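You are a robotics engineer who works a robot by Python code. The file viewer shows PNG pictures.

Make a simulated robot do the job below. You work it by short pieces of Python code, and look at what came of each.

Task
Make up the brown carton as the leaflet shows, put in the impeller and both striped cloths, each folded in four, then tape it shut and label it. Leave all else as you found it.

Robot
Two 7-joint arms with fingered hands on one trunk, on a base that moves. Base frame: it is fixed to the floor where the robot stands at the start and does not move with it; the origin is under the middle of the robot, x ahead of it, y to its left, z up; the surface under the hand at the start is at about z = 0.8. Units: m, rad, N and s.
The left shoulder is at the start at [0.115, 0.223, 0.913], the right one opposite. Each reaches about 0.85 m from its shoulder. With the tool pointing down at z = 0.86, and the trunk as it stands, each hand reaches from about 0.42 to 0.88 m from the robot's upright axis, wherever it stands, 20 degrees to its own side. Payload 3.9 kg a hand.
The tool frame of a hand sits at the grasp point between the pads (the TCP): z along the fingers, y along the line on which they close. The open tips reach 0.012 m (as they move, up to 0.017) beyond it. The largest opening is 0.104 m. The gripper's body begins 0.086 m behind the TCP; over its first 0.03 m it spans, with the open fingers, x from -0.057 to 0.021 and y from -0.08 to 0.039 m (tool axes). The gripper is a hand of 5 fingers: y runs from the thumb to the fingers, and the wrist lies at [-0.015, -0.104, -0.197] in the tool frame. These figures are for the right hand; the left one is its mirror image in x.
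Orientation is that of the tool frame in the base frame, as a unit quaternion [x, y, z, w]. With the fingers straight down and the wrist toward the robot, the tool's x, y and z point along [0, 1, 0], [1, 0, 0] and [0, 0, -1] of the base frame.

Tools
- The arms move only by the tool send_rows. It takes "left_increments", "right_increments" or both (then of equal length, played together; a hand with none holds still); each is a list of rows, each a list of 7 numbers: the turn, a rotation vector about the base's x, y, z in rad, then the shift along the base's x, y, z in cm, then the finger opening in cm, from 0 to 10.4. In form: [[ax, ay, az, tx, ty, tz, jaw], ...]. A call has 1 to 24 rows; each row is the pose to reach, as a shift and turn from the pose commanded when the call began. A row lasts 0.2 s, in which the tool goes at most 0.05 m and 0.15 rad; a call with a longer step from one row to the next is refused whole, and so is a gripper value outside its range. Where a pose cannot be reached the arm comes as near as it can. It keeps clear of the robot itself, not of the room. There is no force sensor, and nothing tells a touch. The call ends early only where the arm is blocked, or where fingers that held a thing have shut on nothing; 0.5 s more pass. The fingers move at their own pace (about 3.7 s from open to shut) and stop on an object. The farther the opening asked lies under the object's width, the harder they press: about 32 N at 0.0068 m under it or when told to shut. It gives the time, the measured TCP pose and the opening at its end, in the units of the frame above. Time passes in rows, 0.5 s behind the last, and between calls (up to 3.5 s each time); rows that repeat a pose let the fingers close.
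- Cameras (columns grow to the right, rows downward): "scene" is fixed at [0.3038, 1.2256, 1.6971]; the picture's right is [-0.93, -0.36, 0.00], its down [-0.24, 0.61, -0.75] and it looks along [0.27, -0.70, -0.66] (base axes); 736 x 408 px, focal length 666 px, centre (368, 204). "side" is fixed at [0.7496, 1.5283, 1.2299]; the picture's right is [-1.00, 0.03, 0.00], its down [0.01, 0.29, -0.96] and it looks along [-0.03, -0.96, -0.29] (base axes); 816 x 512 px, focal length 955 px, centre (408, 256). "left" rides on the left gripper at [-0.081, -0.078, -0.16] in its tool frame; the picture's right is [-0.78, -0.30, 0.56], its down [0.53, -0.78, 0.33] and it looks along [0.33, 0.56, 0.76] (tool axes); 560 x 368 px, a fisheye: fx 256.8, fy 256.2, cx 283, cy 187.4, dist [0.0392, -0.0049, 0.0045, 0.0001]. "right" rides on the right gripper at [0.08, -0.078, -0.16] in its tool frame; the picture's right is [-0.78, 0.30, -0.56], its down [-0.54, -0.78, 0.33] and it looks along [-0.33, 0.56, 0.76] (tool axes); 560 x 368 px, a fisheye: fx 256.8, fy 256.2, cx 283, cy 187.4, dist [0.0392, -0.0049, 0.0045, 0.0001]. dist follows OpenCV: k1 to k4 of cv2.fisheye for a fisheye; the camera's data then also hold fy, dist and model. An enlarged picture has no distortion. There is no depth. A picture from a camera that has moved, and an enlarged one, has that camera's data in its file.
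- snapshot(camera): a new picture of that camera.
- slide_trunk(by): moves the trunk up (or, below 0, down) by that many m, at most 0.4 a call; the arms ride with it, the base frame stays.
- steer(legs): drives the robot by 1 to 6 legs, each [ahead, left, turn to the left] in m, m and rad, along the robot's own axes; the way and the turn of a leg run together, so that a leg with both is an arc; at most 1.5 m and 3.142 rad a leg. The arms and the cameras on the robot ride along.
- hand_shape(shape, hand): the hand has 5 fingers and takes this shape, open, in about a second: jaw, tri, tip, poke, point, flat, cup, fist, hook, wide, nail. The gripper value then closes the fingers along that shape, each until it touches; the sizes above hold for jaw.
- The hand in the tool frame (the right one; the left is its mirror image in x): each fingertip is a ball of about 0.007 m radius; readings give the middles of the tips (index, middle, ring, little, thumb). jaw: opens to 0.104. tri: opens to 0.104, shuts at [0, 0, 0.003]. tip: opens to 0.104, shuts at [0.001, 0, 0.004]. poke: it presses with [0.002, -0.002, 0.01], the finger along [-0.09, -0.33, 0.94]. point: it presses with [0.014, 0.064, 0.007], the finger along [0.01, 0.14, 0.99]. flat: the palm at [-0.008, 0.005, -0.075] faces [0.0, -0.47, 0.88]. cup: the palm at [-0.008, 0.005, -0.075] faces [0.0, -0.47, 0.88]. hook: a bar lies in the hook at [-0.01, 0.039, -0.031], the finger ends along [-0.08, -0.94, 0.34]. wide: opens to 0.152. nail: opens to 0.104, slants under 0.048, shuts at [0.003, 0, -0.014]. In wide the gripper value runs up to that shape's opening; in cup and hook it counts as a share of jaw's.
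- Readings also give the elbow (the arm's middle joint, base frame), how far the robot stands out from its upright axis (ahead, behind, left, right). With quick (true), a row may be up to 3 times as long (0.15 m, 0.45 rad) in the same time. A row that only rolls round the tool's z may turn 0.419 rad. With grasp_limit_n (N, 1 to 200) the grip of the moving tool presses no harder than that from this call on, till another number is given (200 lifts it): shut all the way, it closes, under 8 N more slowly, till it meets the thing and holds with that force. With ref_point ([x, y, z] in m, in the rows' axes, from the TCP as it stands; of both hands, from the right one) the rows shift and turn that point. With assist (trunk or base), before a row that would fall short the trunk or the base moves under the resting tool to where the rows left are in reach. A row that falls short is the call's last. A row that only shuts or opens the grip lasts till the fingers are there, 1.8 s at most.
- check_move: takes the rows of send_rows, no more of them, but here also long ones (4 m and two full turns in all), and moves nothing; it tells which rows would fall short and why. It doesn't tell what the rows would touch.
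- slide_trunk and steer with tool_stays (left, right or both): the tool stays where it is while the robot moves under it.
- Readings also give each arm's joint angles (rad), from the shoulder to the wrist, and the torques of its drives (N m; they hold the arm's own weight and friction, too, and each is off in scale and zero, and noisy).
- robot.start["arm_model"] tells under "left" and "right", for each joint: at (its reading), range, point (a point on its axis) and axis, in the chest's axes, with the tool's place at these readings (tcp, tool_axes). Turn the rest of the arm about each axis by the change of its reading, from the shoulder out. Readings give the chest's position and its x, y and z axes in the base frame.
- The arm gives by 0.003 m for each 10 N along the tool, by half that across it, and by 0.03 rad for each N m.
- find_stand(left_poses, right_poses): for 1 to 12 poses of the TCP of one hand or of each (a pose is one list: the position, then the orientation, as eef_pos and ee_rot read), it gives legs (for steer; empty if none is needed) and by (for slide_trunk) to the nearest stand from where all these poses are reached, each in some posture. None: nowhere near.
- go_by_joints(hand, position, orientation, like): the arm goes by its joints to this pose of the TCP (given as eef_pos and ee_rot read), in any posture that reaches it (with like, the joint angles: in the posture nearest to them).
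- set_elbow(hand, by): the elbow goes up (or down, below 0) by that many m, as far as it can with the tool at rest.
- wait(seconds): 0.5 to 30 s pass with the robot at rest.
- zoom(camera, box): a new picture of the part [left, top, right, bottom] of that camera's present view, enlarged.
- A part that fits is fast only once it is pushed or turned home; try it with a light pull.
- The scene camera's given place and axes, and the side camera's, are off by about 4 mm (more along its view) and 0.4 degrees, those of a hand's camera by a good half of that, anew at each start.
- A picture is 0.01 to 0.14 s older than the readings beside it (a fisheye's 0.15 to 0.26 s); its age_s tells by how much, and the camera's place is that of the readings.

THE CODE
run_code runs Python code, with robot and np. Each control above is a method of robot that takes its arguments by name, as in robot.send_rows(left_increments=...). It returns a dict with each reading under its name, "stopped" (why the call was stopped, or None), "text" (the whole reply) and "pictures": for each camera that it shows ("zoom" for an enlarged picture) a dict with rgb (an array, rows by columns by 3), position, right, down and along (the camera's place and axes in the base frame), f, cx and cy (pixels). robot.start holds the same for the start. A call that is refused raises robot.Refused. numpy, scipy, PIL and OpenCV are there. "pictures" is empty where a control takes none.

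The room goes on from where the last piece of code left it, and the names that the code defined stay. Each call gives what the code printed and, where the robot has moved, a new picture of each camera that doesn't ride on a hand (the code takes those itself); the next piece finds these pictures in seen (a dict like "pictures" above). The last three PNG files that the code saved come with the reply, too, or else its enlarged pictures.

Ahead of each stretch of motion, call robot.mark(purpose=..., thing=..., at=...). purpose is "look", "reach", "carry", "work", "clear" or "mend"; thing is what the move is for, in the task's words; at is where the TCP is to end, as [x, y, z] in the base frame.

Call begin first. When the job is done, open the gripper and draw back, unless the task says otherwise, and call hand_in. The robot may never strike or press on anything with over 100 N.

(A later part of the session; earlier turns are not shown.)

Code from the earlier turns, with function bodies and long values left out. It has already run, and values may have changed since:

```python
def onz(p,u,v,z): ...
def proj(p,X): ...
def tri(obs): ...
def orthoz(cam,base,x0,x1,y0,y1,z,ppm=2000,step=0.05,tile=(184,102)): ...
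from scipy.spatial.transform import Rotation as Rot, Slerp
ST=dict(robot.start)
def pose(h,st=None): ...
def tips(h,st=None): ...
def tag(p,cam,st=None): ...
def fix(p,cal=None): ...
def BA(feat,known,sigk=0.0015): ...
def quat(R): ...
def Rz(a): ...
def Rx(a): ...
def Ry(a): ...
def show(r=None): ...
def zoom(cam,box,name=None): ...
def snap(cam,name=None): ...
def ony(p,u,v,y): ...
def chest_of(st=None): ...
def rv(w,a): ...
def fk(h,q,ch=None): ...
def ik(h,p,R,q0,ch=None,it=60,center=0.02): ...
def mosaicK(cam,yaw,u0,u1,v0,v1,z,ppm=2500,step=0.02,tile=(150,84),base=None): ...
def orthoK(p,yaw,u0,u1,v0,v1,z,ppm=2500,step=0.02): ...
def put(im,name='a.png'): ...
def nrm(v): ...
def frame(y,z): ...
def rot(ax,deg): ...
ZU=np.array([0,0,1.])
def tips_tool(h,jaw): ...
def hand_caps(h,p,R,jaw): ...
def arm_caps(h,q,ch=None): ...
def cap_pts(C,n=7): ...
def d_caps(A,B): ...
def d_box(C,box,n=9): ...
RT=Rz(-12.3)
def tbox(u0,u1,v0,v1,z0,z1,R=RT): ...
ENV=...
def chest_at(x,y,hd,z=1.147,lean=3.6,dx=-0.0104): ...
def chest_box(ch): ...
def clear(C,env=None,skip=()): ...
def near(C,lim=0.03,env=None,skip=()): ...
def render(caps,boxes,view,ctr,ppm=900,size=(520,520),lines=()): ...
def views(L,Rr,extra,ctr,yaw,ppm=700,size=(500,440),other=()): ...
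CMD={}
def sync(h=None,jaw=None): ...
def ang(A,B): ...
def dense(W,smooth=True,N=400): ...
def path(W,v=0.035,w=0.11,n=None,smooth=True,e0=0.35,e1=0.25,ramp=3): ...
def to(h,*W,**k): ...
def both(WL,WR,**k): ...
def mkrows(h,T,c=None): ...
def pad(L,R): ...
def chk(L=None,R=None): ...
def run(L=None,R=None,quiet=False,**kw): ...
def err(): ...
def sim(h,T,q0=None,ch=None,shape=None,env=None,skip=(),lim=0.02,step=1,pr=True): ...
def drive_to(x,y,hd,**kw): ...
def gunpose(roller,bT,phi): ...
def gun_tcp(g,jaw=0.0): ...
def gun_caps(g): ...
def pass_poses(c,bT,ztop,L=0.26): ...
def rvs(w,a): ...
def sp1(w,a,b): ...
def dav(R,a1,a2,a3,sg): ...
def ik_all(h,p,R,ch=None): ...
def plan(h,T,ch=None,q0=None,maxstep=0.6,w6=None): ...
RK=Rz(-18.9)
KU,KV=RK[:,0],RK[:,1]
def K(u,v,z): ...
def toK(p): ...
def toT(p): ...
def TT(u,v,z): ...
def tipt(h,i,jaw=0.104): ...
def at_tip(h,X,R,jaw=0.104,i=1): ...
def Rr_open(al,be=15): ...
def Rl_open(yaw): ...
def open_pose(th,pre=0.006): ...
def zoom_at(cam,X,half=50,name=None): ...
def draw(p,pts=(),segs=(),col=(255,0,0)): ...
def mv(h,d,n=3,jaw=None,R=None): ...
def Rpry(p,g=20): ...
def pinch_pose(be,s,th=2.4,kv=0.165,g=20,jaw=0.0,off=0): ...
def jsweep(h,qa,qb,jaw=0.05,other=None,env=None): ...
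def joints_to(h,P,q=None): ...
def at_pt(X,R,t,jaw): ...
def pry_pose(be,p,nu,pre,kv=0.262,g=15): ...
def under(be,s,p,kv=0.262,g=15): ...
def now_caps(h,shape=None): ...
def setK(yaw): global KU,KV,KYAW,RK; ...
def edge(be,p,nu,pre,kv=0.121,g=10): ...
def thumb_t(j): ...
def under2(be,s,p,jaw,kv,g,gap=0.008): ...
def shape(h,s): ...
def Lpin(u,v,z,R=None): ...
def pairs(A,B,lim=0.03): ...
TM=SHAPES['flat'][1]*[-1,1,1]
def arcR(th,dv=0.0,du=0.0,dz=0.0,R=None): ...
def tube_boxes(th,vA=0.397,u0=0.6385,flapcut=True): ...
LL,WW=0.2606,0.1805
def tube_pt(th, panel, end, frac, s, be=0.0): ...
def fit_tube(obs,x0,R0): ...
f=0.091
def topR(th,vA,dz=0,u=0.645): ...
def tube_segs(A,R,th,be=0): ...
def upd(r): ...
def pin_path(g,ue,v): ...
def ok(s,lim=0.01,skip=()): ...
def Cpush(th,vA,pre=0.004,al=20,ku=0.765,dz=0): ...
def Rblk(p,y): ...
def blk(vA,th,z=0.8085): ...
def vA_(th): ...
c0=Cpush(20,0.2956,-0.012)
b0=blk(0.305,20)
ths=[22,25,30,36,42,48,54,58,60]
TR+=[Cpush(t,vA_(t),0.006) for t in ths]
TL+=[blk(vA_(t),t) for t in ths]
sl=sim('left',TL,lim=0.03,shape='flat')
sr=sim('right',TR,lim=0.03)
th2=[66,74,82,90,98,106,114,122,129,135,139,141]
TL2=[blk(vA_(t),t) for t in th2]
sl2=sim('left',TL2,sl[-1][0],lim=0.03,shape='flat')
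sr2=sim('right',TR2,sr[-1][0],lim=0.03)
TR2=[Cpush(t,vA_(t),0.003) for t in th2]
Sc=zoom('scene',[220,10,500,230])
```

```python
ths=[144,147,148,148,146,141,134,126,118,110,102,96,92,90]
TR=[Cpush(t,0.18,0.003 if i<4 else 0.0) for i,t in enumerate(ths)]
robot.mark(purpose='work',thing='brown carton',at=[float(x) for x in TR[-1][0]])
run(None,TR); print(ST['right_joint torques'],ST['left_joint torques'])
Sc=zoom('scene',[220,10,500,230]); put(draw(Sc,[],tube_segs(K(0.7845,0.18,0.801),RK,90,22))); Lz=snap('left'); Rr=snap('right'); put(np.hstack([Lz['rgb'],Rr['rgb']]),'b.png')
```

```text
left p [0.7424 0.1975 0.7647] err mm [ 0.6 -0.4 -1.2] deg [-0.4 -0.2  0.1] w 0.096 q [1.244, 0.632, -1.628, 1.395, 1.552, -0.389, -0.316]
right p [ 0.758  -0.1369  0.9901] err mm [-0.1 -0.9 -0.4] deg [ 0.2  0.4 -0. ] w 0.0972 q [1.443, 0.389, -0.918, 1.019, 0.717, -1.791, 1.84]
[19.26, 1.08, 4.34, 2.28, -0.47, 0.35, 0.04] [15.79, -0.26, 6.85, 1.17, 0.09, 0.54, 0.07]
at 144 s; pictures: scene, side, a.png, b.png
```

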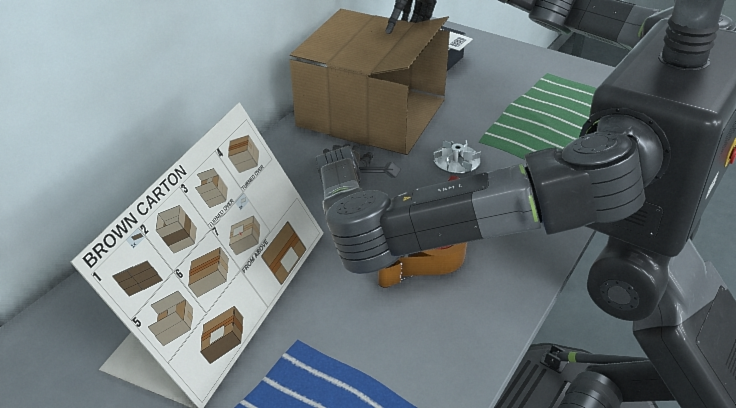

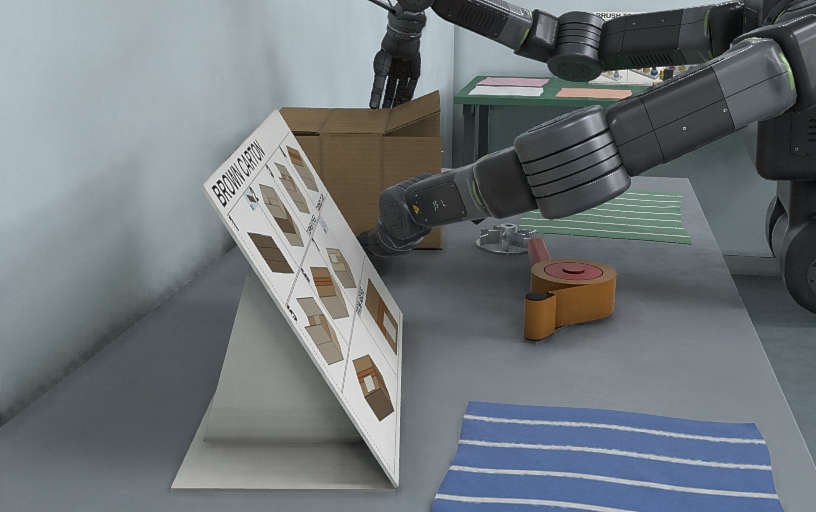

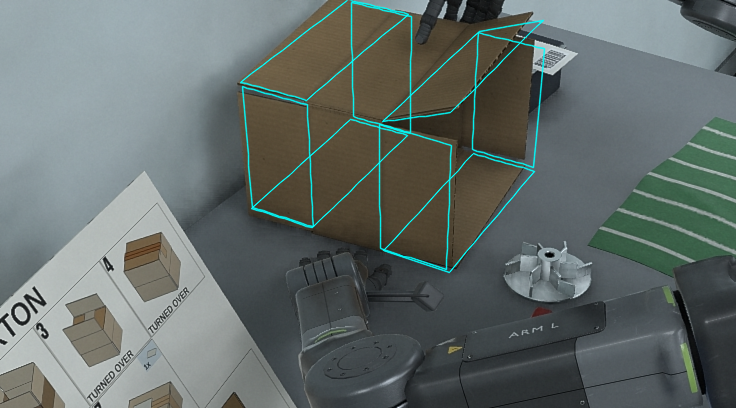

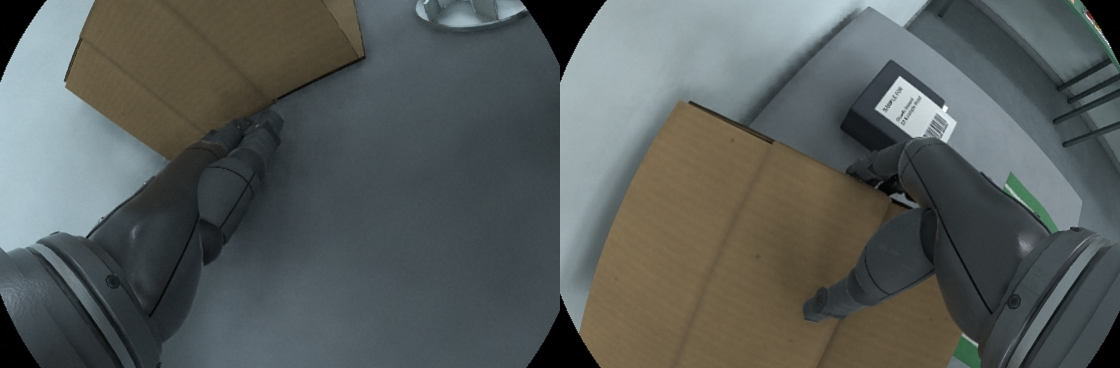

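```python
ch=chest_of()
def box_frame(u,v,yawT):
    c=TT(u,v,0); R=RT@Rz(yawT); return c,R[:,1],R[:,0]   # centre, bT, bS
def arm_for(h,P,shape=None,ch=None,ps=60):
    s=ik_all(h,P[0],P[1],ch)
    if s is None: return None
    Q,m,el,p_=s; c=np.maximum(0,0.3-m)*10+np.abs(p_-ps)/100+1e3*(Q[:,5]>0); k=c.argmin()
    if c[k]>=1e3: return None
    return Q[k],m[k],hand_caps(h,P[0],P[1],shape or P[2])+arm_caps(h,Q[k],ch)
def eval_spot(u,v,yawT,ztop,ch,env):
    c,bT,bS=box_frame(u,v,yawT); G=pass_poses(c[:2],bT,ztop)
    Gd=[(p,R) for p,R,_ in path([(g[0],g[1],0) for g in G],v=0.04,w=0.15)]; T=[gun_tcp(g,0.02) for g in Gd]
    Q,m=plan('right',T,ch,w6=-1)
    if Q is None: return m
    RC=[hand_caps('right',*t)+arm_caps('right',q,ch)+gun_caps(g) for t,q,g in zip(T,Q,Gd)]
    e=min(min(clear(C,env).values()) for C in RC); best=[]
    for kind,pit in(('flat',28),('flat',5),('jaw',0)):
      for yw in(-70,-85,-100,-115):
        for t in(0.0,0.05,0.1):
            R=Rz(yw)@rot(bT,-pit)@frame(bS,-ZU); X=c+bT*t+bS*0.068+ZU*(ztop+0.008)
            P=at_pt(X,R,TM if kind=='flat' else tipt('left',1),0.104); a=arm_for('left',P,'flat' if kind=='flat' else None,ch)
            if a is None: continue
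            d=min(d_caps(a[2],C) for C in RC[4::2]+RC[-6:]); best.append((round(min(d,min(clear(a[2],env).values())),3),round(d,3),kind,pit,yw,t,round(a[1],2)))
    return m,round(e,3),sorted(best)[::-1][:3]
env={k:ENV[k] for k in('table','wall','leaflet','block')}; env['chest']=chest_box(ch)
for u,v,y in((0.69,0.2,20),(0.68,0.2,5),(0.68,0.12,10),(0.66,0.05,20),(0.68,0.28,20)):
    print(u,v,y,eval_spot(u,v,y,0.994,ch,env))
```

```text
0.69 0.2 20 ('margin 0.36 swivel 18..59', 0.021, [(np.float64(0.005), np.float64(0.005), 'flat', 28, -100, 0.1, np.float64(0.83)), (np.float64(0.005), np.float64(0.005), 'flat', 5, -115, 0.1, np.float64(0.44)), (-0.002, np.float64(0.0), 'flat', 28, -100, 0.05, np.float64(0.86))])
0.68 0.2 5 ('margin 0.27 swivel 29..84', 0.013, [(np.float64(-0.013), np.float64(-0.013), 'flat', 28, -85, 0.1, np.float64(0.82)), (np.float64(-0.024), np.float64(-0.024), 'flat', 28, -85, 0.05, np.float64(0.86)), (np.float64(-0.038), np.float64(-0.038), 'flat', 28, -100, 0.05, np.float64(0.38))])
0.68 0.12 10 ('margin 0.47 swivel 18..59', 0.028, [(np.float64(0.0), np.float64(0.0), 'flat', 28, -100, 0.05, np.float64(0.65)), (-0.001, np.float64(0.005), 'flat', 28, -100, 0.1, np.float64(0.76)), (np.float64(-0.013), np.float64(-0.013), 'flat', 28, -85, 0.1, np.float64(0.94))])
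0.66 0.05 20 ('margin 0.25 swivel 18..54', 0.028, [(np.float64(0.018), np.float64(0.018), 'flat', 28, -115, 0.1, np.float64(0.7)), (np.float64(0.018), np.float64(0.018), 'flat', 28, -115, 0.05, np.float64(0.53)), (np.float64(0.013), np.float64(0.013), 'jaw', 0, -115, 0.1, np.float64(0.47))])
0.68 0.28 20 ('margin 0.22 swivel 29..90', 0.009, [(0.003, np.float64(0.005), 'flat', 28, -100, 0.1, np.float64(0.76)), (-0.004, np.float64(0.0), 'flat', 28, -100, 0.05, np.float64(0.79)), (np.float64(-0.01), np.float64(-0.01), 'flat', 5, -100, 0.1, np.float64(0.55))])
at 144 s; pictures: none, as the robot has not moved
```

```python
import time; t0=time.time()
ch0=chest_at(0,0,0); env0={'chest':chest_box(ch0),'table':tbox(0.2,1.0,-1,1,0.76,0.8,np.eye(3))}
def pass_poses(c,bT,ztop,L=0.26,ph=(0,5,15,30,48,52,25)):
    r=0.0127; z=ZU; c=np.array([c[0],c[1],ztop])
    X=[c-bT*(L/2+r)-0.055*z,c-bT*(L/2+r),c-bT*(L/2-0.04)+r*z,c+r*z,c+bT*L/2+r*z,c+bT*(L/2+r)-0.055*z,c+bT*(L/2+r)-0.055*z]
    return [gunpose(x,bT,a) for x,a in zip(X,ph)]
def eval_rel(cx,cy,dl,ztop,full=True):
    c=np.array([cx,cy,0]); R=Rz(dl); bS,bT=R[:,0],R[:,1]; G=pass_poses(c[:2],bT,ztop)
    Gd=[(p,R) for p,R,_ in path([(g[0],g[1],0) for g in G],v=0.045,w=0.18)]; T=[gun_tcp(g,0.02) for g in Gd]
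    Q,m=plan('right',T,ch0,w6=-1)
    if Q is None: return None
    RC=[hand_caps('right',*t)+arm_caps('right',q,ch0)+gun_caps(g) for t,q,g in zip(T,Q,Gd)]
    e=min(d_box(C[:-13]+C[-10:],env0['chest']) for C in RC); best=[]
    for kind,pit in(('flat',20),('jaw',0)):
      for yw in(-95,-115,-135):
        for t in(0.03,0.1):
            R=Rz(yw)@rot(bT,-pit)@frame(bS,-ZU); X=c+bT*t+bS*0.078+ZU*(ztop+0.008)
            P=at_pt(X,R,TM if kind=='flat' else tipt('left',1),0.104); a=arm_for('left',P,'flat' if kind=='flat' else None,ch0)
            if a is None: continue
            d=min(d_caps(a[2],C) for C in RC[6::3]+RC[-5::2]); best.append((round(float(d),3),kind,yw,t,round(float(a[1]),2)))
    return m,round(float(e),3),sorted(best)[::-1][:2]
for dl in(20,30,40,50):
    for cx in(0.47,0.53,0.585):
        for cy in(-0.22,-0.12,-0.03):
            r=eval_rel(cx,cy,dl,0.994)
            if r: print(dl,cx,cy,r)
print(time.time()-t0)
```

```text
20 0.47 -0.22 ('margin 0.01 swivel 18..54', 0.063, [(0.043, 'flat', -135, 0.1, 0.4), (0.029, 'flat', -115, 0.03, 0.64)])
20 0.47 -0.12 ('margin 0.14 swivel 18..59', 0.063, [(0.043, 'flat', -135, 0.1, 0.32), (0.029, 'flat', -115, 0.03, 0.73)])
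20 0.47 -0.03 ('margin 0.29 swivel 24..84', 0.066, [(0.029, 'flat', -115, 0.03, 0.61), (0.024, 'flat', -115, 0.1, 0.53)])
20 0.53 -0.22 ('margin 0.20 swivel 18..48', 0.121, [(0.029, 'flat', -115, 0.03, 0.46), (0.024, 'flat', -115, 0.1, 0.69)])
20 0.53 -0.12 ('margin 0.33 swivel 18..54', 0.122, [(0.029, 'flat', -115, 0.03, 0.63), (0.024, 'flat', -115, 0.1, 0.59)])
20 0.53 -0.03 ('margin 0.31 swivel 24..72', 0.124, [(0.024, 'flat', -115, 0.1, 0.44), (0.013, 'flat', -115, 0.03, 0.51)])
20 0.585 -0.22 ('margin 0.35 swivel 18..48', 0.176, [(0.024, 'flat', -115, 0.1, 0.21), (0.005, 'flat', -95, 0.1, 0.77)])
20 0.585 -0.12 ('margin 0.49 swivel 18..54', 0.176, [(0.024, 'flat', -115, 0.1, 0.3), (0.005, 'flat', -95, 0.1, 0.9)])
20 0.585 -0.03 ('margin 0.34 swivel 29..72', 0.178, [(0.005, 'flat', -95, 0.1, 0.78), (-0.023, 'flat', -95, 0.03, 0.85)])
30 0.47 -0.12 ('margin 0.07 swivel 18..54', 0.043, [(0.043, 'flat', -135, 0.1, 0.51), (0.038, 'flat', -135, 0.03, 0.54)])
30 0.47 -0.03 ('margin 0.24 swivel 24..72', 0.046, [(0.043, 'flat', -135, 0.1, 0.36), (0.038, 'flat', -135, 0.03, 0.41)])
30 0.53 -0.22 ('margin 0.08 swivel 12..48', 0.101, [(0.043, 'flat', -135, 0.1, 0.54), (0.029, 'flat', -115, 0.03, 0.66)])
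30 0.53 -0.12 ('margin 0.25 swivel 18..54', 0.102, [(0.043, 'flat', -135, 0.1, 0.41), (0.029, 'flat', -115, 0.03, 0.84)])
30 0.53 -0.03 ('margin 0.35 swivel 18..59', 0.103, [(0.043, 'flat', -135, 0.1, 0.32), (0.029, 'flat', -115, 0.03, 0.72)])
30 0.585 -0.12 ('margin 0.33 swivel 12..48', 0.156, [(0.029, 'flat', -115, 0.03, 0.7), (0.025, 'jaw', -115, 0.1, 0.51)])
30 0.585 -0.03 ('margin 0.36 swivel 18..54', 0.156, [(0.029, 'flat', -115, 0.03, 0.63), (0.024, 'flat', -115, 0.1, 0.59)])
40 0.47 -0.03 ('margin 0.16 swivel 18..59', 0.032, [(0.043, 'flat', -135, 0.1, 0.56), (0.038, 'flat', -135, 0.03, 0.6)])
40 0.53 -0.12 ('margin 0.13 swivel 12..48', 0.09, [(0.043, 'flat', -135, 0.1, 0.64), (0.038, 'flat', -135, 0.03, 0.65)])
40 0.53 -0.03 ('margin 0.33 swivel 24..54', 0.09, [(0.043, 'flat', -135, 0.1, 0.5), (0.038, 'flat', -135, 0.03, 0.52)])
40 0.585 -0.03 ('margin 0.20 swivel 6..48', 0.144, [(0.043, 'flat', -135, 0.1, 0.41), (0.029, 'flat', -115, 0.03, 0.84)])
50 0.47 -0.03 ('margin 0.05 swivel 24..54', 0.029, [(0.043, 'flat', -135, 0.1, 0.71), (0.038, 'flat', -135, 0.03, 0.77)])
50 0.53 -0.03 ('margin 0.20 swivel 0..48', 0.086, [(0.043, 'flat', -135, 0.1, 0.69), (0.038, 'flat', -135, 0.03, 0.72)])
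2.222384452819824
at 144 s; pictures: none, as the robot has not moved
```

```python
def Rshake(h,pit,spl=20):
    s=1 if h=='left' else -1
    return rot(KV,pit)@Rz(-s*spl)@frame(s*KV,KU)
HLv=(K(0.575,0.195,0.935),Rshake('left',10),0.104); HRv=(K(0.575,-0.095,0.935),Rshake('right',10),0.07)
def slerp(A,B,f): return Rot.from_rotvec(f*Rot.from_matrix(B@A.T).as_rotvec()).as_matrix()@A
pL,RL_,_=CMD['left']; pR,RR,_=CMD['right']
TL=to('left',(pL+0.03*KV+0.035*ZU-0.015*KU,slerp(RL_,HLv[1],0.03),0.104),(K(0.61,0.275,0.885),slerp(RL_,HLv[1],0.5),0.104),HLv,w=0.13)
TR=to('right',(pR-0.025*KV+0.02*ZU,RR,0.104),(K(0.70,-0.10,1.06),slerp(RR,HRv[1],0.25),0.09),(K(0.58,-0.10,1.02),slerp(RR,HRv[1],0.7),0.08),HRv,n=len(TL))
print(len(TL))
for h,T in(('left',TL),('right',TR)):
    Q,m=plan(h,T,q0=np.array(ST[h+'_joint angles'])); print(h,m); print(Q[::5].round(2) if Q is not None else '')
sl=sim('left',TL,lim=0.03,shape='flat');sr=sim('right',TR,lim=0.03)
tb=tbox(0.642,0.93,-0.083,0.183,0.8,0.985,RK); tf=tbox(0.645,0.735,-0.083,0.183,0.98,1.02,RK)
print([round(float(d_box(a[1],tb)),3) for a in sl]);print([round(float(min(d_box(a[1],tb),d_box(a[1],tf))),3) for a in sr]); print(min(d_caps(a[1],b[1]) for a,b in zip(sl,sr)))
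```

```text
23
left unreach 21

right margin 0.16 swivel 54..72
[[ 1.48  0.41 -0.99  1.    0.78 -1.76  1.85]
 [ 1.6   0.72 -1.19  1.35  1.   -1.65  2.  ]
 [ 1.08  0.99 -0.65  1.97  0.77 -1.64  2.15]
 [ 0.3   1.07 -0.11  2.34  0.44 -1.34  2.31]
 [-0.14  0.81 -0.04  2.27 -0.19 -0.83  2.49]]
left n 23 ikerr 0.0000 margin 0.17 q [ 0.18 -0.23 -0.96  1.8  -1.38 -1.5   2.58] {'table': (-0.038, 18), 'leaflet': (0.024, 0), 'gunroll': (0.003, 9)}
right n 23 ikerr 0.0001 margin 0.16 q [-0.11  0.22  0.25  2.22  0.14 -0.68  1.65] {'table': (0.024, 22)}
[0.028, 0.043, 0.056, 0.061, 0.067, 0.072, 0.078, 0.083, 0.088, 0.09, 0.092, 0.095, 0.098, 0.101, 0.103, 0.105, 0.107, 0.108, 0.109, 0.109, 0.109, 0.109, 0.109]
[0.003, 0.012, 0.023, 0.022, 0.026, 0.035, 0.043, 0.046, 0.044, 0.041, 0.037, 0.04, 0.048, 0.058, 0.066, 0.067, 0.067, 0.065, 0.064, 0.063, 0.063, 0.062, 0.062]
0.1079115824585306
at 144 s; pictures: none, as the robot has not moved
```

```python
def stand_path(vA,vB,u0=0.685,z0=0.91,pit=10,spl=20,cfin=(0.685,0.19),yawF=10):
    mid=K(u0,(vA+vB)/2,z0); hw=(vA-vB)/2; out={'left':[],'right':[]}
    cf=TT(cfin[0],cfin[1],0); dyaw=yawF-(KYAW+12.3); off=z0-0.8903
    for g in np.linspace(0,90,19):
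        f_=g/90; a=np.radians(g); s_=f_*f_*(3-2*f_); Rb=Rz(dyaw*s_)
        fin=cf+Rz(dyaw)@KU*off; c=mid+(fin-mid)*s_*[1,1,0]-KU*0.015*np.sin(np.pi*f_)
        c[2]=0.8+0.245*np.sin(a)+(z0-0.8)*np.cos(a)+0.012*min(1,g/10)
        for h,s in(('left',1),('right',-1)):
            out[h].append((c+Rb@KV*s*hw,Rb@rot(KV,g)@Rshake(h,pit,spl),0.0))
    return out['left'],out['right']
for v,u,hd in((0.18,0.116,-10),(0.18,0.06,-10),(0.14,0.10,-8)):
    b=TT(u,v,0); chn=chest_at(b[0],b[1],hd); SL,SR=stand_path(0.178,-0.079)
    for h,S_,H_ in(('left',SL,HLv),('right',SR,HRv)):
        T=path([H_,S_[0]])+S_; Q,m=plan(h,T,chn,w6=-1); print(v,u,h,m, '' if Q is None else Q[[0,4,-1]].round(1).tolist())
```

```text
0.18 0.116 left break 15 
0.18 0.116 right margin 0.16 swivel 42..138 [[-0.0, 0.6, -0.4, 2.3, -0.6, -1.1, 2.6], [0.2, 0.6, -0.5, 2.1, -0.6, -1.1, 2.7], [2.0, -0.0, -2.3, 0.4, 2.2, -1.8, 1.7]]
0.18 0.06 left unreach 24 
0.18 0.06 right unreach 23 
0.14 0.1 left margin 0.06 swivel 36..138 [[0.6, 0.4, -1.3, 2.1, -0.8, -1.8, 2.8], [0.6, 0.3, -1.1, 1.8, -0.8, -1.5, 2.8], [2.0, -0.0, -2.3, 0.5, 2.2, -1.9, 2.0]]
0.14 0.1 right unreach 25
at 144 s; pictures: none, as the robot has not moved
```

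```python
def Rshake(h,pit,spl=0):
    s=1 if h=='left' else -1
    return rot(KV,pit)@Rz(-s*spl)@frame(-s*KV,KU)
def stand_path(vA,vB,u0=0.685,z0=0.905,pit=15,spl=0,cfin=(0.685,0.19),yawF=10,gend=84):
    mid=K(u0,(vA+vB)/2,z0); hw=(vA-vB)/2; out={'left':[],'right':[]}
    cf=TT(cfin[0],cfin[1],0); dyaw=yawF-(KYAW+12.3); off=z0-0.8903
    for g in np.linspace(0,90,19):
        f_=g/90; a=np.radians(g); s_=f_*f_*(3-2*f_); Rb=Rz(dyaw*s_)
        fin=cf+Rz(dyaw)@KU*off; c=mid+(fin-mid)*s_*[1,1,0]-KU*0.015*np.sin(np.pi*f_)
        c[2]=0.8+(0.93-u0)*np.sin(a)+(z0-0.8)*np.cos(a)+0.012*min(1,g/10)
        for h,s in(('left',1),('right',-1)):
            out[h].append((c+Rb@KV*s*hw,Rb@rot(KV,g*gend/90)@Rshake(h,pit,spl),0.0))
    return out['left'],out['right']
HLv=(K(0.60,0.175,0.93),Rshake('left',15),0.05); HRv=(K(0.60,-0.075,0.93),Rshake('right',15),0.05)
for v,u,hd in((0.302,0.116,-15.7),(0.2,0.116,-12),(0.16,0.116,-10)):
    b=TT(u,v,0); chn=chest_at(b[0],b[1],hd); SL,SR=stand_path(0.178,-0.079,gend=78)
    for h,S_,H_ in(('left',SL,HLv),('right',SR,HRv)):
        T=path([H_,S_[0]])+S_; Q,m=plan(h,T,chn,w6=-1); print(v,u,h,m, '' if Q is None else Q[[0,4,-1]].round(1).tolist())
        if Q is not None: print([near(hand_caps(h,*T[i])+arm_caps(h,Q[i],chn),0.03) for i in(0,4,6)])
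```

```text
0.302 0.116 left margin 0.43 swivel 54..54 [[0.8, 0.4, -1.3, 2.1, -0.3, -1.1, -0.3], [0.8, 0.4, -1.2, 1.9, -0.2, -0.8, -0.4], [1.5, 0.3, -0.9, 1.2, 1.6, -1.6, -0.5]]
[{'gunroll': -0.006}, {'gunroll': -0.005, 'gunhandle': 0.007}, {'gunroll': -0.005, 'gunhandle': 0.005}]
0.302 0.116 right unreach 23 
0.2 0.116 left margin 0.30 swivel 54..54 [[0.6, 0.6, -1.1, 2.2, -0.2, -0.9, -0.5], [0.7, 0.5, -1.0, 2.0, -0.0, -0.7, -0.6], [1.5, 0.4, -0.9, 1.1, 1.6, -1.6, -0.7]]
[{'gunroll': 0.007}, {'gunroll': -0.005, 'gunhandle': 0.007}, {'gunroll': -0.006, 'gunhandle': 0.005}]
0.2 0.116 right margin 0.21 swivel 54..84 [[0.1, 0.8, -0.1, 2.1, 1.4, -0.5, -1.9], [0.3, 0.8, -0.3, 1.8, 1.5, -0.5, -2.1], [1.8, 0.1, -1.5, 0.2, 2.2, -1.8, -1.5]]
[{}, {}, {}]
0.16 0.116 left margin 0.28 swivel 54..54 [[0.6, 0.6, -1.0, 2.2, -0.0, -0.8, -0.6], [0.6, 0.6, -0.9, 2.0, 0.1, -0.6, -0.7], [1.5, 0.4, -0.9, 1.1, 1.7, -1.7, -0.8]]
[{}, {'gunroll': 0.016, 'gunhandle': 0.007}, {'gunroll': 0.014, 'gunhandle': 0.005}]
0.16 0.116 right margin 0.29 swivel 54..78 [[0.1, 0.8, -0.2, 2.2, 1.1, -0.5, -1.7], [0.3, 0.8, -0.4, 1.9, 1.3, -0.5, -1.8], [1.8, 0.2, -1.4, 0.4, 2.1, -1.7, -1.3]]
[{}, {}, {}]
at 144 s; pictures: none, as the robot has not moved
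```

```python
def pre_steer(P,bx,by,hd):
    x,y,h=ST['robot x, y, heading']; Q=Rz(np.degrees(h)-hd)
    return (np.array([x,y,0])+Q@(P[0]-[bx,by,0]),Q@P[1],P[2])
bN=TT(0.118,0.175,0); hN=-11
HLv=(K(0.595,0.17,0.945),Rshake('left',20),0.104); HRv=(K(0.595,-0.07,0.945),Rshake('right',20),0.06)
PL_,PR_=pre_steer(HLv,bN[0],bN[1],hN),pre_steer(HRv,bN[0],bN[1],hN); print(toK(PL_[0]),toK(PR_[0]))
pL,RL_,_=CMD['left']; pR,RR,_=CMD['right']
TL=to('left',(pL+0.025*KV+0.04*ZU-0.02*KU,slerp(RL_,PL_[1],0.03),0.104),(K(0.62,0.27,0.90),slerp(RL_,PL_[1],0.45),0.104),PL_,w=0.135)
TR=to('right',(pR-0.025*KV+0.025*ZU,RR,0.104),(K(0.70,-0.085,1.085),slerp(RR,PR_[1],0.2),0.09),(K(0.58,-0.04,1.05),slerp(RR,PR_[1],0.6),0.07),PR_,w=0.135)
print(len(TL),len(TR),np.degrees(ang(RR,PR_[1])))
for h,T in(('left',TL),('right',TR)):
    Q,m=plan(h,T,q0=np.array(ST[h+'_joint angles'])); print(h,m); print(Q[::4].round(2) if Q is not None else '')
```

```text
[0.6021 0.2588 0.945 ] [0.5824 0.0196 0.945 ]
14 27 174.2280343966893
left margin 0.21 swivel 66..90
[[ 1.23  0.66 -1.58  1.43  1.51 -0.43 -0.3 ]
 [ 0.91  0.72 -1.04  1.92  0.85 -0.85 -0.09]
 [ 0.93  0.68 -1.14  2.22  0.35 -1.01 -0.09]
 [ 0.87  0.69 -1.21  2.3   0.01 -0.97 -0.29]]
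right break 15
at 144 s; pictures: none, as the robot has not moved
```

```python
def Rflap(h,pit,spl=0): return rot(KV,pit)@Rz(spl)@frame(-KV,KU)
def stand_path(vA,vB,u0=0.685,z0=0.91,pit=15,spl=(0,18),cfin=(0.68,0.17),dyaw=0,gend=72,uf=0.93):
    mid=K(u0,(vA+vB)/2,z0); hw=(vA-vB)/2; out={'left':[],'right':[]}; ax=uf-u0; up=z0-0.8
    Rf=Rz(dyaw); edge=TT(cfin[0],cfin[1],0.8)-Rf@KU*0.0903
    def rel(g): a=np.radians(g); return -ax*np.cos(a)+up*np.sin(a), ax*np.sin(a)+up*np.cos(a)
    mg=edge+Rf@KU*rel(gend)[0]
    for g in list(np.linspace(0,gend,16))+list(np.linspace(gend,90,5)[1:]):
        f_=min(1,g/gend); s_=f_*f_*(3-2*f_); Rb=Rz(dyaw*s_)
        if g<=gend: c=mid+(mg-mid)*s_*[1,1,0]-KU*0.008*np.sin(np.pi*f_); c[2]=0.8+rel(g)[1]+0.012*min(1,g/10,(gend-g)/12)
        else: c=edge+Rf@KU*rel(g)[0]+ZU*(rel(g)[1]-0.001)
        for h,s,sp in(('left',1,spl[0]),('right',-1,spl[1])):
            out[h].append((c+Rb@KV*s*hw,Rb@rot(KV,min(g,gend))@Rflap(h,pit,sp),0.0))
    return out['left'],out['right']
for v,hd in((0.175,-11),(0.22,-14),(0.26,-15.7),(0.302,-15.7)):
  for sp in(12,22):
    b=TT(0.118,v,0); chn=chest_at(b[0],b[1],hd); SL,SR=stand_path(0.178,-0.079,spl=(0,sp))
    H_=(K(0.60,-0.09,0.935),Rflap('right',18,sp),0.05)
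    T=path([H_,SR[0]])+SR; Q,m=plan('right',T,chn,w6=-1); print(v,sp,m, '' if Q is None else Q[[0,4,-5,-1]].round(1).tolist())
print([toT(t[0]).round(3) for t in SR[::3]])
```

```text
0.175 12 margin 0.13 swivel 42..126 [[0.3, 0.6, -0.6, 2.3, -0.6, -1.5, 2.5], [0.4, 0.5, -0.7, 2.0, -0.6, -1.3, 2.6], [2.3, 0.3, -2.1, 1.5, 1.9, -1.7, 2.5], [2.1, 0.2, -2.1, 1.1, 1.8, -1.7, 2.2]]
0.175 22 margin 0.21 swivel 48..114 [[0.2, 0.7, -0.5, 2.3, -0.4, -1.3, 2.6], [0.4, 0.6, -0.6, 2.0, -0.4, -1.1, 2.6], [2.2, 0.5, -2.0, 1.5, 1.9, -1.7, 2.4], [2.0, 0.3, -2.0, 1.1, 1.8, -1.7, 2.2]]
0.22 12 margin 0.22 swivel 48..126 [[0.3, 0.7, -0.6, 2.3, -0.4, -1.4, 2.6], [0.4, 0.6, -0.7, 2.0, -0.5, -1.3, 2.7], [2.3, 0.4, -2.1, 1.5, 1.9, -1.6, 2.4], [2.1, 0.2, -2.1, 1.1, 1.8, -1.6, 2.2]]
0.22 22 margin 0.25 swivel 48..114 [[0.1, 0.7, -0.4, 2.3, -0.3, -1.1, 2.5], [0.4, 0.7, -0.6, 2.0, -0.3, -1.0, 2.6], [2.2, 0.5, -2.0, 1.5, 1.8, -1.7, 2.3], [2.0, 0.3, -2.0, 1.1, 1.8, -1.6, 2.1]]
0.26 12 margin 0.29 swivel 48..119 [[0.2, 0.7, -0.4, 2.2, -0.4, -1.2, 2.5], [0.4, 0.6, -0.6, 2.0, -0.4, -1.1, 2.6], [2.2, 0.5, -2.1, 1.5, 1.8, -1.7, 2.3], [2.1, 0.3, -2.1, 1.1, 1.7, -1.7, 2.1]]
0.26 22 margin 0.29 swivel 54..114 [[0.1, 0.8, -0.3, 2.2, -0.2, -1.0, 2.5], [0.4, 0.7, -0.6, 2.0, -0.3, -0.9, 2.6], [2.2, 0.6, -2.0, 1.5, 1.8, -1.6, 2.2], [2.0, 0.4, -2.0, 1.1, 1.8, -1.6, 2.0]]
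0.302 12 margin 0.31 swivel 48..119 [[0.1, 0.7, -0.3, 2.2, -0.3, -1.1, 2.5], [0.3, 0.7, -0.5, 1.9, -0.4, -1.0, 2.6], [2.3, 0.5, -2.1, 1.5, 1.8, -1.7, 2.2], [2.1, 0.4, -2.1, 1.1, 1.7, -1.6, 2.0]]
0.302 22 margin 0.33 swivel 54..108 [[0.0, 0.8, -0.2, 2.2, -0.1, -0.9, 2.4], [0.3, 0.8, -0.4, 1.9, -0.2, -0.8, 2.5], [2.2, 0.7, -2.0, 1.5, 1.8, -1.7, 2.2], [2.0, 0.5, -1.9, 1.1, 1.7, -1.7, 2.0]]
[array([ 0.689, -0.023,  0.91 ]), array([ 0.678, -0.017,  0.979]), array([ 0.661, -0.002,  1.026]), array([0.643, 0.015, 1.06 ]), array([0.631, 0.03 , 1.078]), array([0.629, 0.037, 1.067]), array([0.691, 0.042, 1.052])]
at 144 s; pictures: none, as the robot has not moved
```

```python
import inspect, time
import types
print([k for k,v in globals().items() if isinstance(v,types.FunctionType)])
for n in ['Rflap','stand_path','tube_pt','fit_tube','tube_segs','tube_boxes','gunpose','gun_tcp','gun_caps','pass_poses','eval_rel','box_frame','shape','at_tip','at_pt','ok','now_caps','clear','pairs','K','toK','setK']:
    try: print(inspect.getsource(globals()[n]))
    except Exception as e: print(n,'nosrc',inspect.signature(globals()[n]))
a=snap('scene','s.png'); b=snap('side','d.png')
show()
```

```text
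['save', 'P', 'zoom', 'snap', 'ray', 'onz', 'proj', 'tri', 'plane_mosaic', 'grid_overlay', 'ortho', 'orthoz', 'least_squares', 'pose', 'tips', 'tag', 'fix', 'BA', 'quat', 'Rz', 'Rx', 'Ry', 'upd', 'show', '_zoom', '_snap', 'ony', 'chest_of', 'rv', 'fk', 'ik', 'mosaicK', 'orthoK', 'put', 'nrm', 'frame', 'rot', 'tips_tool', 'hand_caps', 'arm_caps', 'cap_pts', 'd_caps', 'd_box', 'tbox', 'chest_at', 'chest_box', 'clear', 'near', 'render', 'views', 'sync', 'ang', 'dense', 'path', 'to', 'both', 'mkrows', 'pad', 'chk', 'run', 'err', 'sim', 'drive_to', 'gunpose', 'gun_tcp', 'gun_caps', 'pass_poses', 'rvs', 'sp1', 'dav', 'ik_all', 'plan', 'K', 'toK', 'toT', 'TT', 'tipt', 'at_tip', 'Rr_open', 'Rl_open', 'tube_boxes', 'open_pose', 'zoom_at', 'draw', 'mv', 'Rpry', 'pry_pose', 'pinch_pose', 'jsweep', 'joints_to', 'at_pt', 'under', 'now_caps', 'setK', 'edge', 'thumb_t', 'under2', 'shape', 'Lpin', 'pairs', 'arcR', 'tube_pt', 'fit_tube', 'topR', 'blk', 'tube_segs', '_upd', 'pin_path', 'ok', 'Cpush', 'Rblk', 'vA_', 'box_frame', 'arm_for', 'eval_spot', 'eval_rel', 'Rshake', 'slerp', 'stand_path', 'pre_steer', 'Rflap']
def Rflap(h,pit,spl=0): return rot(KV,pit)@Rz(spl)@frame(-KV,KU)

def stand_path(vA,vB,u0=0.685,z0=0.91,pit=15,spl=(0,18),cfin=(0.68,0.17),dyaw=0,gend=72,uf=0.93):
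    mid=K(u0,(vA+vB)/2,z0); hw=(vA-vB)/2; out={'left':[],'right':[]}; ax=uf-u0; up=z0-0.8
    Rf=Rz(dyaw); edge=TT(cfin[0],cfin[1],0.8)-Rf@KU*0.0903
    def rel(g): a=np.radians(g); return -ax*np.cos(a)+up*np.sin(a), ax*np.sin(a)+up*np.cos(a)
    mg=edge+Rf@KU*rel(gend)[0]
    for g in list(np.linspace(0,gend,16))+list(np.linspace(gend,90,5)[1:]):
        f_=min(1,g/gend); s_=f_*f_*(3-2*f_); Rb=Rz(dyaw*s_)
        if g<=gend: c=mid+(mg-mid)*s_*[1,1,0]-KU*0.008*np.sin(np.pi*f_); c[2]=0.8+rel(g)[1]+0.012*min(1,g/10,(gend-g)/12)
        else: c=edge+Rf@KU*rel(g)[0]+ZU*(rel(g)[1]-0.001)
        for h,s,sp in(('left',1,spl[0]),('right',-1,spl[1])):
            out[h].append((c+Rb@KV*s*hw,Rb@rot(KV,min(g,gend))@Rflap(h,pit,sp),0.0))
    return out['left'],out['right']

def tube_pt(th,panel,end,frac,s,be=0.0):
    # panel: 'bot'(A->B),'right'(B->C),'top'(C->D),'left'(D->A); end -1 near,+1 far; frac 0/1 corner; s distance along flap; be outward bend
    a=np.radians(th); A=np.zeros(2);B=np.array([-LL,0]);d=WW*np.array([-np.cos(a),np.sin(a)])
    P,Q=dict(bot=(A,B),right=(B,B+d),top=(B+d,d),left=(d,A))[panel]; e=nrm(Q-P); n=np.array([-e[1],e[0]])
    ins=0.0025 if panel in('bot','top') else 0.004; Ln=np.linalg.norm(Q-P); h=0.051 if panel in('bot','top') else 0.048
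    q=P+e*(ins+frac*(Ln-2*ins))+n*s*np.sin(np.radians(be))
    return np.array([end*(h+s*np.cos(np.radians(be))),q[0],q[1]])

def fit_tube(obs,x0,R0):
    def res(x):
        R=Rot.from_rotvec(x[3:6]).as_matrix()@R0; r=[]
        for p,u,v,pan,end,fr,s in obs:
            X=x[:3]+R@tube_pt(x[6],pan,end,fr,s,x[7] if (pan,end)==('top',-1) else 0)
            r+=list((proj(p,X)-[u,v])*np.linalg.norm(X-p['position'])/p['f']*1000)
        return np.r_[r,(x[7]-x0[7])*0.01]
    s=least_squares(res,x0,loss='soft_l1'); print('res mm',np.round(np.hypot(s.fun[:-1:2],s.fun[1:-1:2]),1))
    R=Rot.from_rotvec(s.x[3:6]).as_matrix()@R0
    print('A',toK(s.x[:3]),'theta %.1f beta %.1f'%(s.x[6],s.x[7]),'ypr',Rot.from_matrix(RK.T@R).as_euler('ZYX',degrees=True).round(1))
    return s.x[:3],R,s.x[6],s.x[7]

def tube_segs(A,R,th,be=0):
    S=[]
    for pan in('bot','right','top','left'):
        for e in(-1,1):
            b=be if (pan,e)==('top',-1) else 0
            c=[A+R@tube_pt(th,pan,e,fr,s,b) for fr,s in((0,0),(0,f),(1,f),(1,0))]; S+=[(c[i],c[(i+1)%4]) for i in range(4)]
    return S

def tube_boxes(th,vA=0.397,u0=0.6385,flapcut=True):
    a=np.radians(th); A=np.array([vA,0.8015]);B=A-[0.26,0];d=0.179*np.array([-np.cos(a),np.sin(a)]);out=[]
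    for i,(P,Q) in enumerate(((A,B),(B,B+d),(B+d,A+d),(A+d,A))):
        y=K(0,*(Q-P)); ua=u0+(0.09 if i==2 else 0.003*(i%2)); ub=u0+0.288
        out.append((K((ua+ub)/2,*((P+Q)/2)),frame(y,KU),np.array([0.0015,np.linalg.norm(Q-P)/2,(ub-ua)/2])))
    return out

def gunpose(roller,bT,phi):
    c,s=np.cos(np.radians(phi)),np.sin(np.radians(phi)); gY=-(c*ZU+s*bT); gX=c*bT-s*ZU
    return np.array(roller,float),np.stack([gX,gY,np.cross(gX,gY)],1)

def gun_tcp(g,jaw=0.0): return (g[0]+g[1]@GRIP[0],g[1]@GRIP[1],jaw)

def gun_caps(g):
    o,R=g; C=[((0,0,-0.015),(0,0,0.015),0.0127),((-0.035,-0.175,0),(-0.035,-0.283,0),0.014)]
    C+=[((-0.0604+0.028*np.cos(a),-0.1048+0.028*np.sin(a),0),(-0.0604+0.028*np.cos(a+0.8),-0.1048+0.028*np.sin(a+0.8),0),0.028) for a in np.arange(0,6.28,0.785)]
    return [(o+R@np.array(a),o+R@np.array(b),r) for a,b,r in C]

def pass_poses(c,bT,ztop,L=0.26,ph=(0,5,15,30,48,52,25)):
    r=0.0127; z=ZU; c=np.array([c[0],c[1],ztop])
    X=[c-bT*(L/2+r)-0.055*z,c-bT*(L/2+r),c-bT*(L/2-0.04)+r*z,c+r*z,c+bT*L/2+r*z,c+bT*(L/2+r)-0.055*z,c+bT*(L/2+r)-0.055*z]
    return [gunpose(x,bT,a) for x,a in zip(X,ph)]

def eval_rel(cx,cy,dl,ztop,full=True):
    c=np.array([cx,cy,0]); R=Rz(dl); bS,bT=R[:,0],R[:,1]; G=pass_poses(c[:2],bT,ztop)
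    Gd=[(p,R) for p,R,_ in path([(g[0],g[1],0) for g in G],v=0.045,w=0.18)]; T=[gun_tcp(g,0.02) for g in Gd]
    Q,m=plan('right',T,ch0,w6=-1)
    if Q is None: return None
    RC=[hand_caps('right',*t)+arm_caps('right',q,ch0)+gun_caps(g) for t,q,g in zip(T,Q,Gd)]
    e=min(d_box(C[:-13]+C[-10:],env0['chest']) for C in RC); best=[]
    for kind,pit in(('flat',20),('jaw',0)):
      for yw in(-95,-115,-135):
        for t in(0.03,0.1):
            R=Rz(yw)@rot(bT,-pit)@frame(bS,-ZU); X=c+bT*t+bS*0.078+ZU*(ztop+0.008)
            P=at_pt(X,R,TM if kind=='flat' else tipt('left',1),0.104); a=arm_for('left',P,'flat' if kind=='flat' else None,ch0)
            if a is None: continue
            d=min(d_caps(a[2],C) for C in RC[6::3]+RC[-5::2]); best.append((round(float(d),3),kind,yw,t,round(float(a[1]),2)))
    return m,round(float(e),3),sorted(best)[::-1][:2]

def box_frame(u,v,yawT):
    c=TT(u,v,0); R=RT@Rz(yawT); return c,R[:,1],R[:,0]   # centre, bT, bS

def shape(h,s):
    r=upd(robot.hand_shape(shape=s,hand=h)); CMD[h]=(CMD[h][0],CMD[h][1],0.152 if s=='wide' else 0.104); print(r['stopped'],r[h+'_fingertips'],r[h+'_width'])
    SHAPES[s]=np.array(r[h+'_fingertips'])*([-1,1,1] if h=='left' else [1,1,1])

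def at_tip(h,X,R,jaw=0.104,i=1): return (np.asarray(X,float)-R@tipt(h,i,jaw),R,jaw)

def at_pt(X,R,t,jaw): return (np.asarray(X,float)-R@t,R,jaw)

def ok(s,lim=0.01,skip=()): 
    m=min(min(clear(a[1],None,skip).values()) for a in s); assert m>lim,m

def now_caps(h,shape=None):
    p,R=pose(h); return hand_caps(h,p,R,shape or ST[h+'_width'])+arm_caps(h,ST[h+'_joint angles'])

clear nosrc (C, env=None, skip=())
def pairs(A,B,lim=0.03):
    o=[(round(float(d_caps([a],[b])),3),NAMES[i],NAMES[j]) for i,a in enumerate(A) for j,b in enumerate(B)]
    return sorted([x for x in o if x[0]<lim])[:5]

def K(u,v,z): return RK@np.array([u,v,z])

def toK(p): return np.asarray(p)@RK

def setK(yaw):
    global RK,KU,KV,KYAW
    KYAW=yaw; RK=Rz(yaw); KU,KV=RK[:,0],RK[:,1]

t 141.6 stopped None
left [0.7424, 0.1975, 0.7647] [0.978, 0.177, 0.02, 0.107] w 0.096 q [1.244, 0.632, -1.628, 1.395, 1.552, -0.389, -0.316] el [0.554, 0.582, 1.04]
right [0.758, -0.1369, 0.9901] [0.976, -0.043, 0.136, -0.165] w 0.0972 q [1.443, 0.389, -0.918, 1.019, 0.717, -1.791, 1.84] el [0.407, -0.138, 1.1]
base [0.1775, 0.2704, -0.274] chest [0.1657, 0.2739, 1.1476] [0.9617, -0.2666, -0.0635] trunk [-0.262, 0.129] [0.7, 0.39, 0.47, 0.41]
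at 146 s; pictures: s.png, d.png
```

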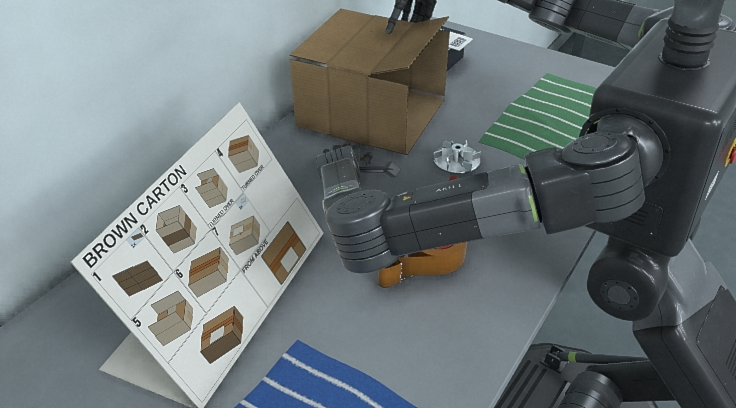

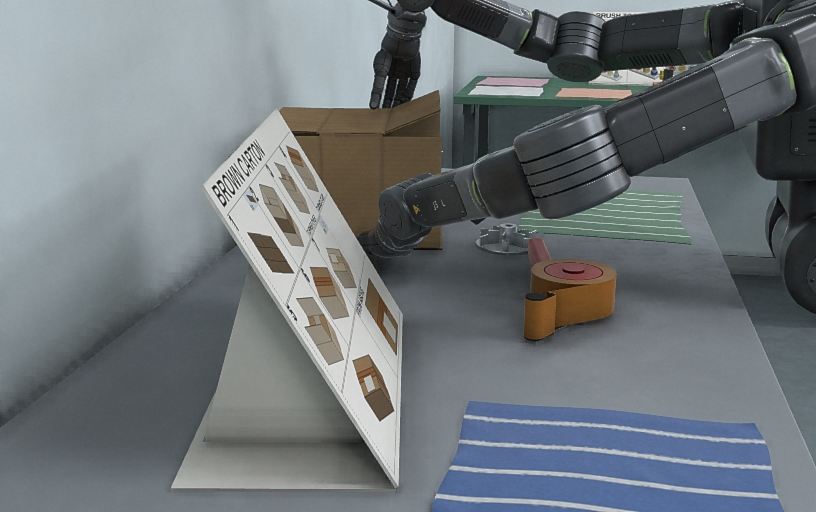

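```python
zs=zoom('scene',[270,0,470,160],'z1.png')
zd=zoom('side',[260,70,480,270],'z2.png')
zl=zoom('scene',[60,90,340,408],'z3.png')
print(zs['rgb'].shape,zd['rgb'].shape, LL,WW)
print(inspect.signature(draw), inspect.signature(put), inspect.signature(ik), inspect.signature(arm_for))
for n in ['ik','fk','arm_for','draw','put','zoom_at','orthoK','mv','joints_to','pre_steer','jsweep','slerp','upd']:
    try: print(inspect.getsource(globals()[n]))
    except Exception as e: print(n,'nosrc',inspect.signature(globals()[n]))
```

```text
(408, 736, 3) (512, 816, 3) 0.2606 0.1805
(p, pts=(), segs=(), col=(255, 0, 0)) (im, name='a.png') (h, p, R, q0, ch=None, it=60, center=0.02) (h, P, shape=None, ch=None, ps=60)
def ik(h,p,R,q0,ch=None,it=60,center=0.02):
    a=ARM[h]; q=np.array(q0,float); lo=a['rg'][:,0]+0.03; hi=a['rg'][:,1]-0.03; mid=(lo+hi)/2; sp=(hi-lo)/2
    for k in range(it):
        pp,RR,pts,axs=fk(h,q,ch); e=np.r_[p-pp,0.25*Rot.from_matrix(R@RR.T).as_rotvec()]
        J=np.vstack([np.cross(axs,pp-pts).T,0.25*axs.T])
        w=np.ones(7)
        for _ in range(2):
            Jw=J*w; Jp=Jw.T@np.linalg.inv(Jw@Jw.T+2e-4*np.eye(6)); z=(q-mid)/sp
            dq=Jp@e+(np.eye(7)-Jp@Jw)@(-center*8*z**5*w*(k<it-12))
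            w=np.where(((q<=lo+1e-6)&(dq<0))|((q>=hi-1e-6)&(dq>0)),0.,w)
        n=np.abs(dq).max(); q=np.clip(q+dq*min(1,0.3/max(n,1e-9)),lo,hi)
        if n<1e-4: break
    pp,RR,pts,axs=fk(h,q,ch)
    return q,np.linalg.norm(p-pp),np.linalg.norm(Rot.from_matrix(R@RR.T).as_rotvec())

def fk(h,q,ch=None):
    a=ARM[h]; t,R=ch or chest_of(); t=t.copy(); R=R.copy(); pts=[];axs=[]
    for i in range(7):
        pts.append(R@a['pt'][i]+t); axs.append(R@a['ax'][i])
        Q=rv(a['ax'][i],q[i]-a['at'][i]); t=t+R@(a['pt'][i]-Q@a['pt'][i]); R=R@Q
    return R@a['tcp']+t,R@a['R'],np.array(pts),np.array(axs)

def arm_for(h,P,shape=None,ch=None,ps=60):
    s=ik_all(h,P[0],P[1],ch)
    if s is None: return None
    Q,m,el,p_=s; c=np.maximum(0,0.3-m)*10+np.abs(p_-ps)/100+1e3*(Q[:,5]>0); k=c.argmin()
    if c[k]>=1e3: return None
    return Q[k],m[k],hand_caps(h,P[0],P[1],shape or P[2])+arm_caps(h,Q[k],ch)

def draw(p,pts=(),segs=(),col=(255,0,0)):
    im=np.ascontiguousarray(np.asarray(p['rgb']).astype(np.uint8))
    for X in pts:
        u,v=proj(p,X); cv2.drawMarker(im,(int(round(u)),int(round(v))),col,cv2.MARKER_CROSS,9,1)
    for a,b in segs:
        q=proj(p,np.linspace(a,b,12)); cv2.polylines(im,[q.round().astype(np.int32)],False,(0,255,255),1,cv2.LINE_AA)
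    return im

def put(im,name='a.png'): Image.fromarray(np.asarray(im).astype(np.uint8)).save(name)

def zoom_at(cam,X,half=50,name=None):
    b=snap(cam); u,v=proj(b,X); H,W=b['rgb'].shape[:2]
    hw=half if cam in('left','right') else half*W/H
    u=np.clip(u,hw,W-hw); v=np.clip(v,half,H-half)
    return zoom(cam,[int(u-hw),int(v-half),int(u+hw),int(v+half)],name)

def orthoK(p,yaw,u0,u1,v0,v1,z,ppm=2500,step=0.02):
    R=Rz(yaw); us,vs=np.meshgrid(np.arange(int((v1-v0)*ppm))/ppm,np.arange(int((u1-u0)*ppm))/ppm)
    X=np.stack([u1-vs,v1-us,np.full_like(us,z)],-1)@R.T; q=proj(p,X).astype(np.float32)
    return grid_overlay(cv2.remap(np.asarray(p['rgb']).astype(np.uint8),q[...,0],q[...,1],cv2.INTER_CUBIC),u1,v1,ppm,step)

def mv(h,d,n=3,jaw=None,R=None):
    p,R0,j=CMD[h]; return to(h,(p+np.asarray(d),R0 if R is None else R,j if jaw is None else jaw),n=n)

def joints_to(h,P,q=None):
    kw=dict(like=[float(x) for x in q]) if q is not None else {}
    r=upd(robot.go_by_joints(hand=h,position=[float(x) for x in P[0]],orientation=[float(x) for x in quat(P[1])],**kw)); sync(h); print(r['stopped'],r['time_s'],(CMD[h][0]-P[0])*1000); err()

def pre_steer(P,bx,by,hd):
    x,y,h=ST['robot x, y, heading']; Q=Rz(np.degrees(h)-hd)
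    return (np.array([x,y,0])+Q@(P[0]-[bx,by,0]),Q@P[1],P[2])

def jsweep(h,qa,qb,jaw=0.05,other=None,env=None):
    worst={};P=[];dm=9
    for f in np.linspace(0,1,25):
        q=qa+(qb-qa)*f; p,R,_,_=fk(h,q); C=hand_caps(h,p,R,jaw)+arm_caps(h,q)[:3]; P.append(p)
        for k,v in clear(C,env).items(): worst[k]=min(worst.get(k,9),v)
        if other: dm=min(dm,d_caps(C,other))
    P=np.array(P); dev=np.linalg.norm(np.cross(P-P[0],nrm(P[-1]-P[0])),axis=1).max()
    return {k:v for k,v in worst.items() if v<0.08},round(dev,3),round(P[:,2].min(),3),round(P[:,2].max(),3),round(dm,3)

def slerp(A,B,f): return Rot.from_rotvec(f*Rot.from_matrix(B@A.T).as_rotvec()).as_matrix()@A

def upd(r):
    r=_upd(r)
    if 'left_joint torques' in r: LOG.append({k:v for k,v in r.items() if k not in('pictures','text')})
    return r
at 149 s; pictures: z1.png, z2.png, z3.png
```

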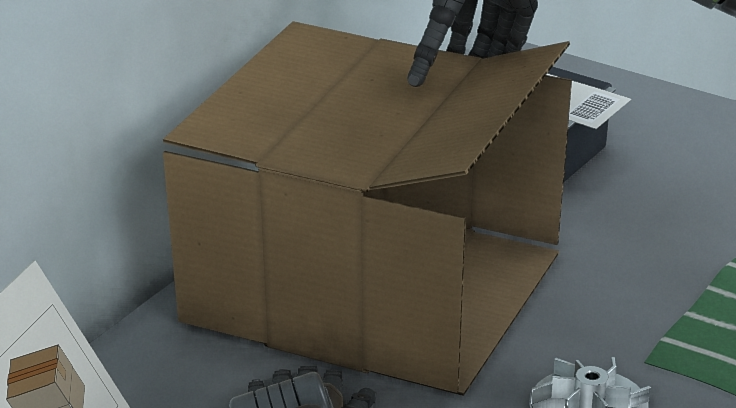

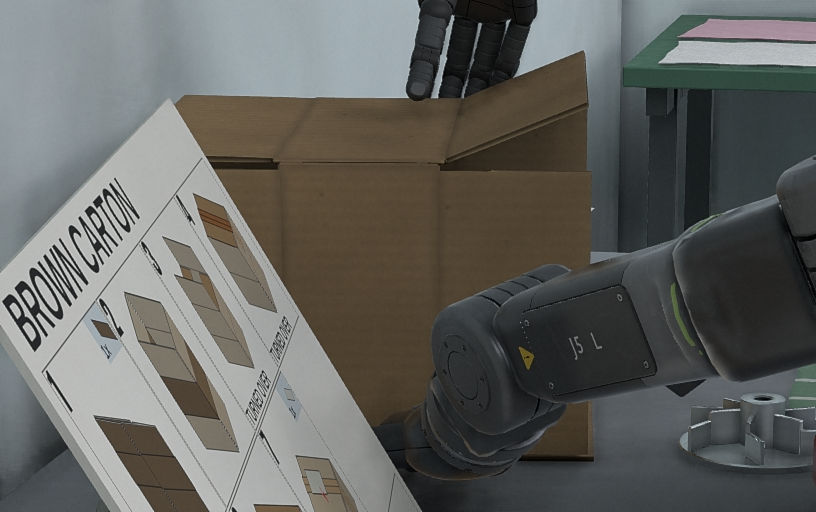

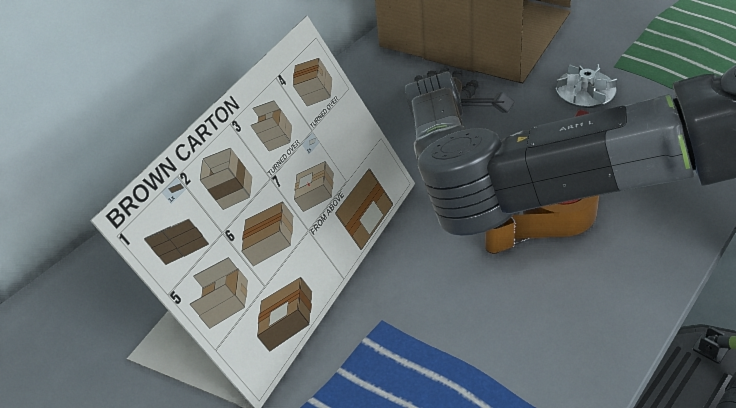

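```python
obs=[(zs,164,140,'top',1,1,f),(zs,294,22,'top',1,0,f),(zs,467,173,'top',-1,1,f),(zs,569,42,'top',-1,0,f),
(zs,465,218,'left',-1,0,f),(zs,459,389,'left',-1,1,f),(zs,165,153,'left',1,0,f),(zs,179,320,'left',1,1,f),
(zs,461,393,'bot',-1,0,f),(zs,557,252,'bot',-1,1,f),
(zd,587,106,'top',-1,1,f),(zd,584,51,'top',-1,0,f),(zd,591,172,'left',-1,0,f),(zd,593,456,'left',-1,1,f),(zd,184,96,'top',1,0,f)]
x0=np.r_[K(0.786,0.18,0.8015),0,0,0,90,22]
A_,R_,th_,be_=fit_tube(obs,x0,RK)
put(draw(zs,segs=tube_segs(A_,R_,th_,be_)),'a.png')
for u,v,fr in((571,81,1),(559,243,0)):
    X=A_+R_@tube_pt(th_,'right',-1,fr,f); print(toK(X),toK(onz(zs,u,v,X[2])))
print('tips R',toK(tips('right')))
```

```text
res mm [2.3 0.9 0.8 1.3 2.  2.7 3.7 1.9 1.8 2.  0.3 0.5 0.9 3.4 1.8]
A [0.7786 0.187  0.8045] theta 88.4 beta 22.1 ypr [ 4.7 -0.1 -0.3]
[ 0.6613 -0.0882  0.9818] [ 0.6613 -0.0867  0.9818]
[ 0.6614 -0.0842  0.8093] [ 0.6603 -0.0887  0.8093]
tips R [[ 0.7802 -0.0879  0.9705]
 [ 0.7652 -0.0895  0.9639]
 [ 0.7482 -0.0898  0.9628]
 [ 0.7293 -0.0944  0.9784]
 [ 0.7654  0.0203  1.0079]]
at 149 s; pictures: a.png
```

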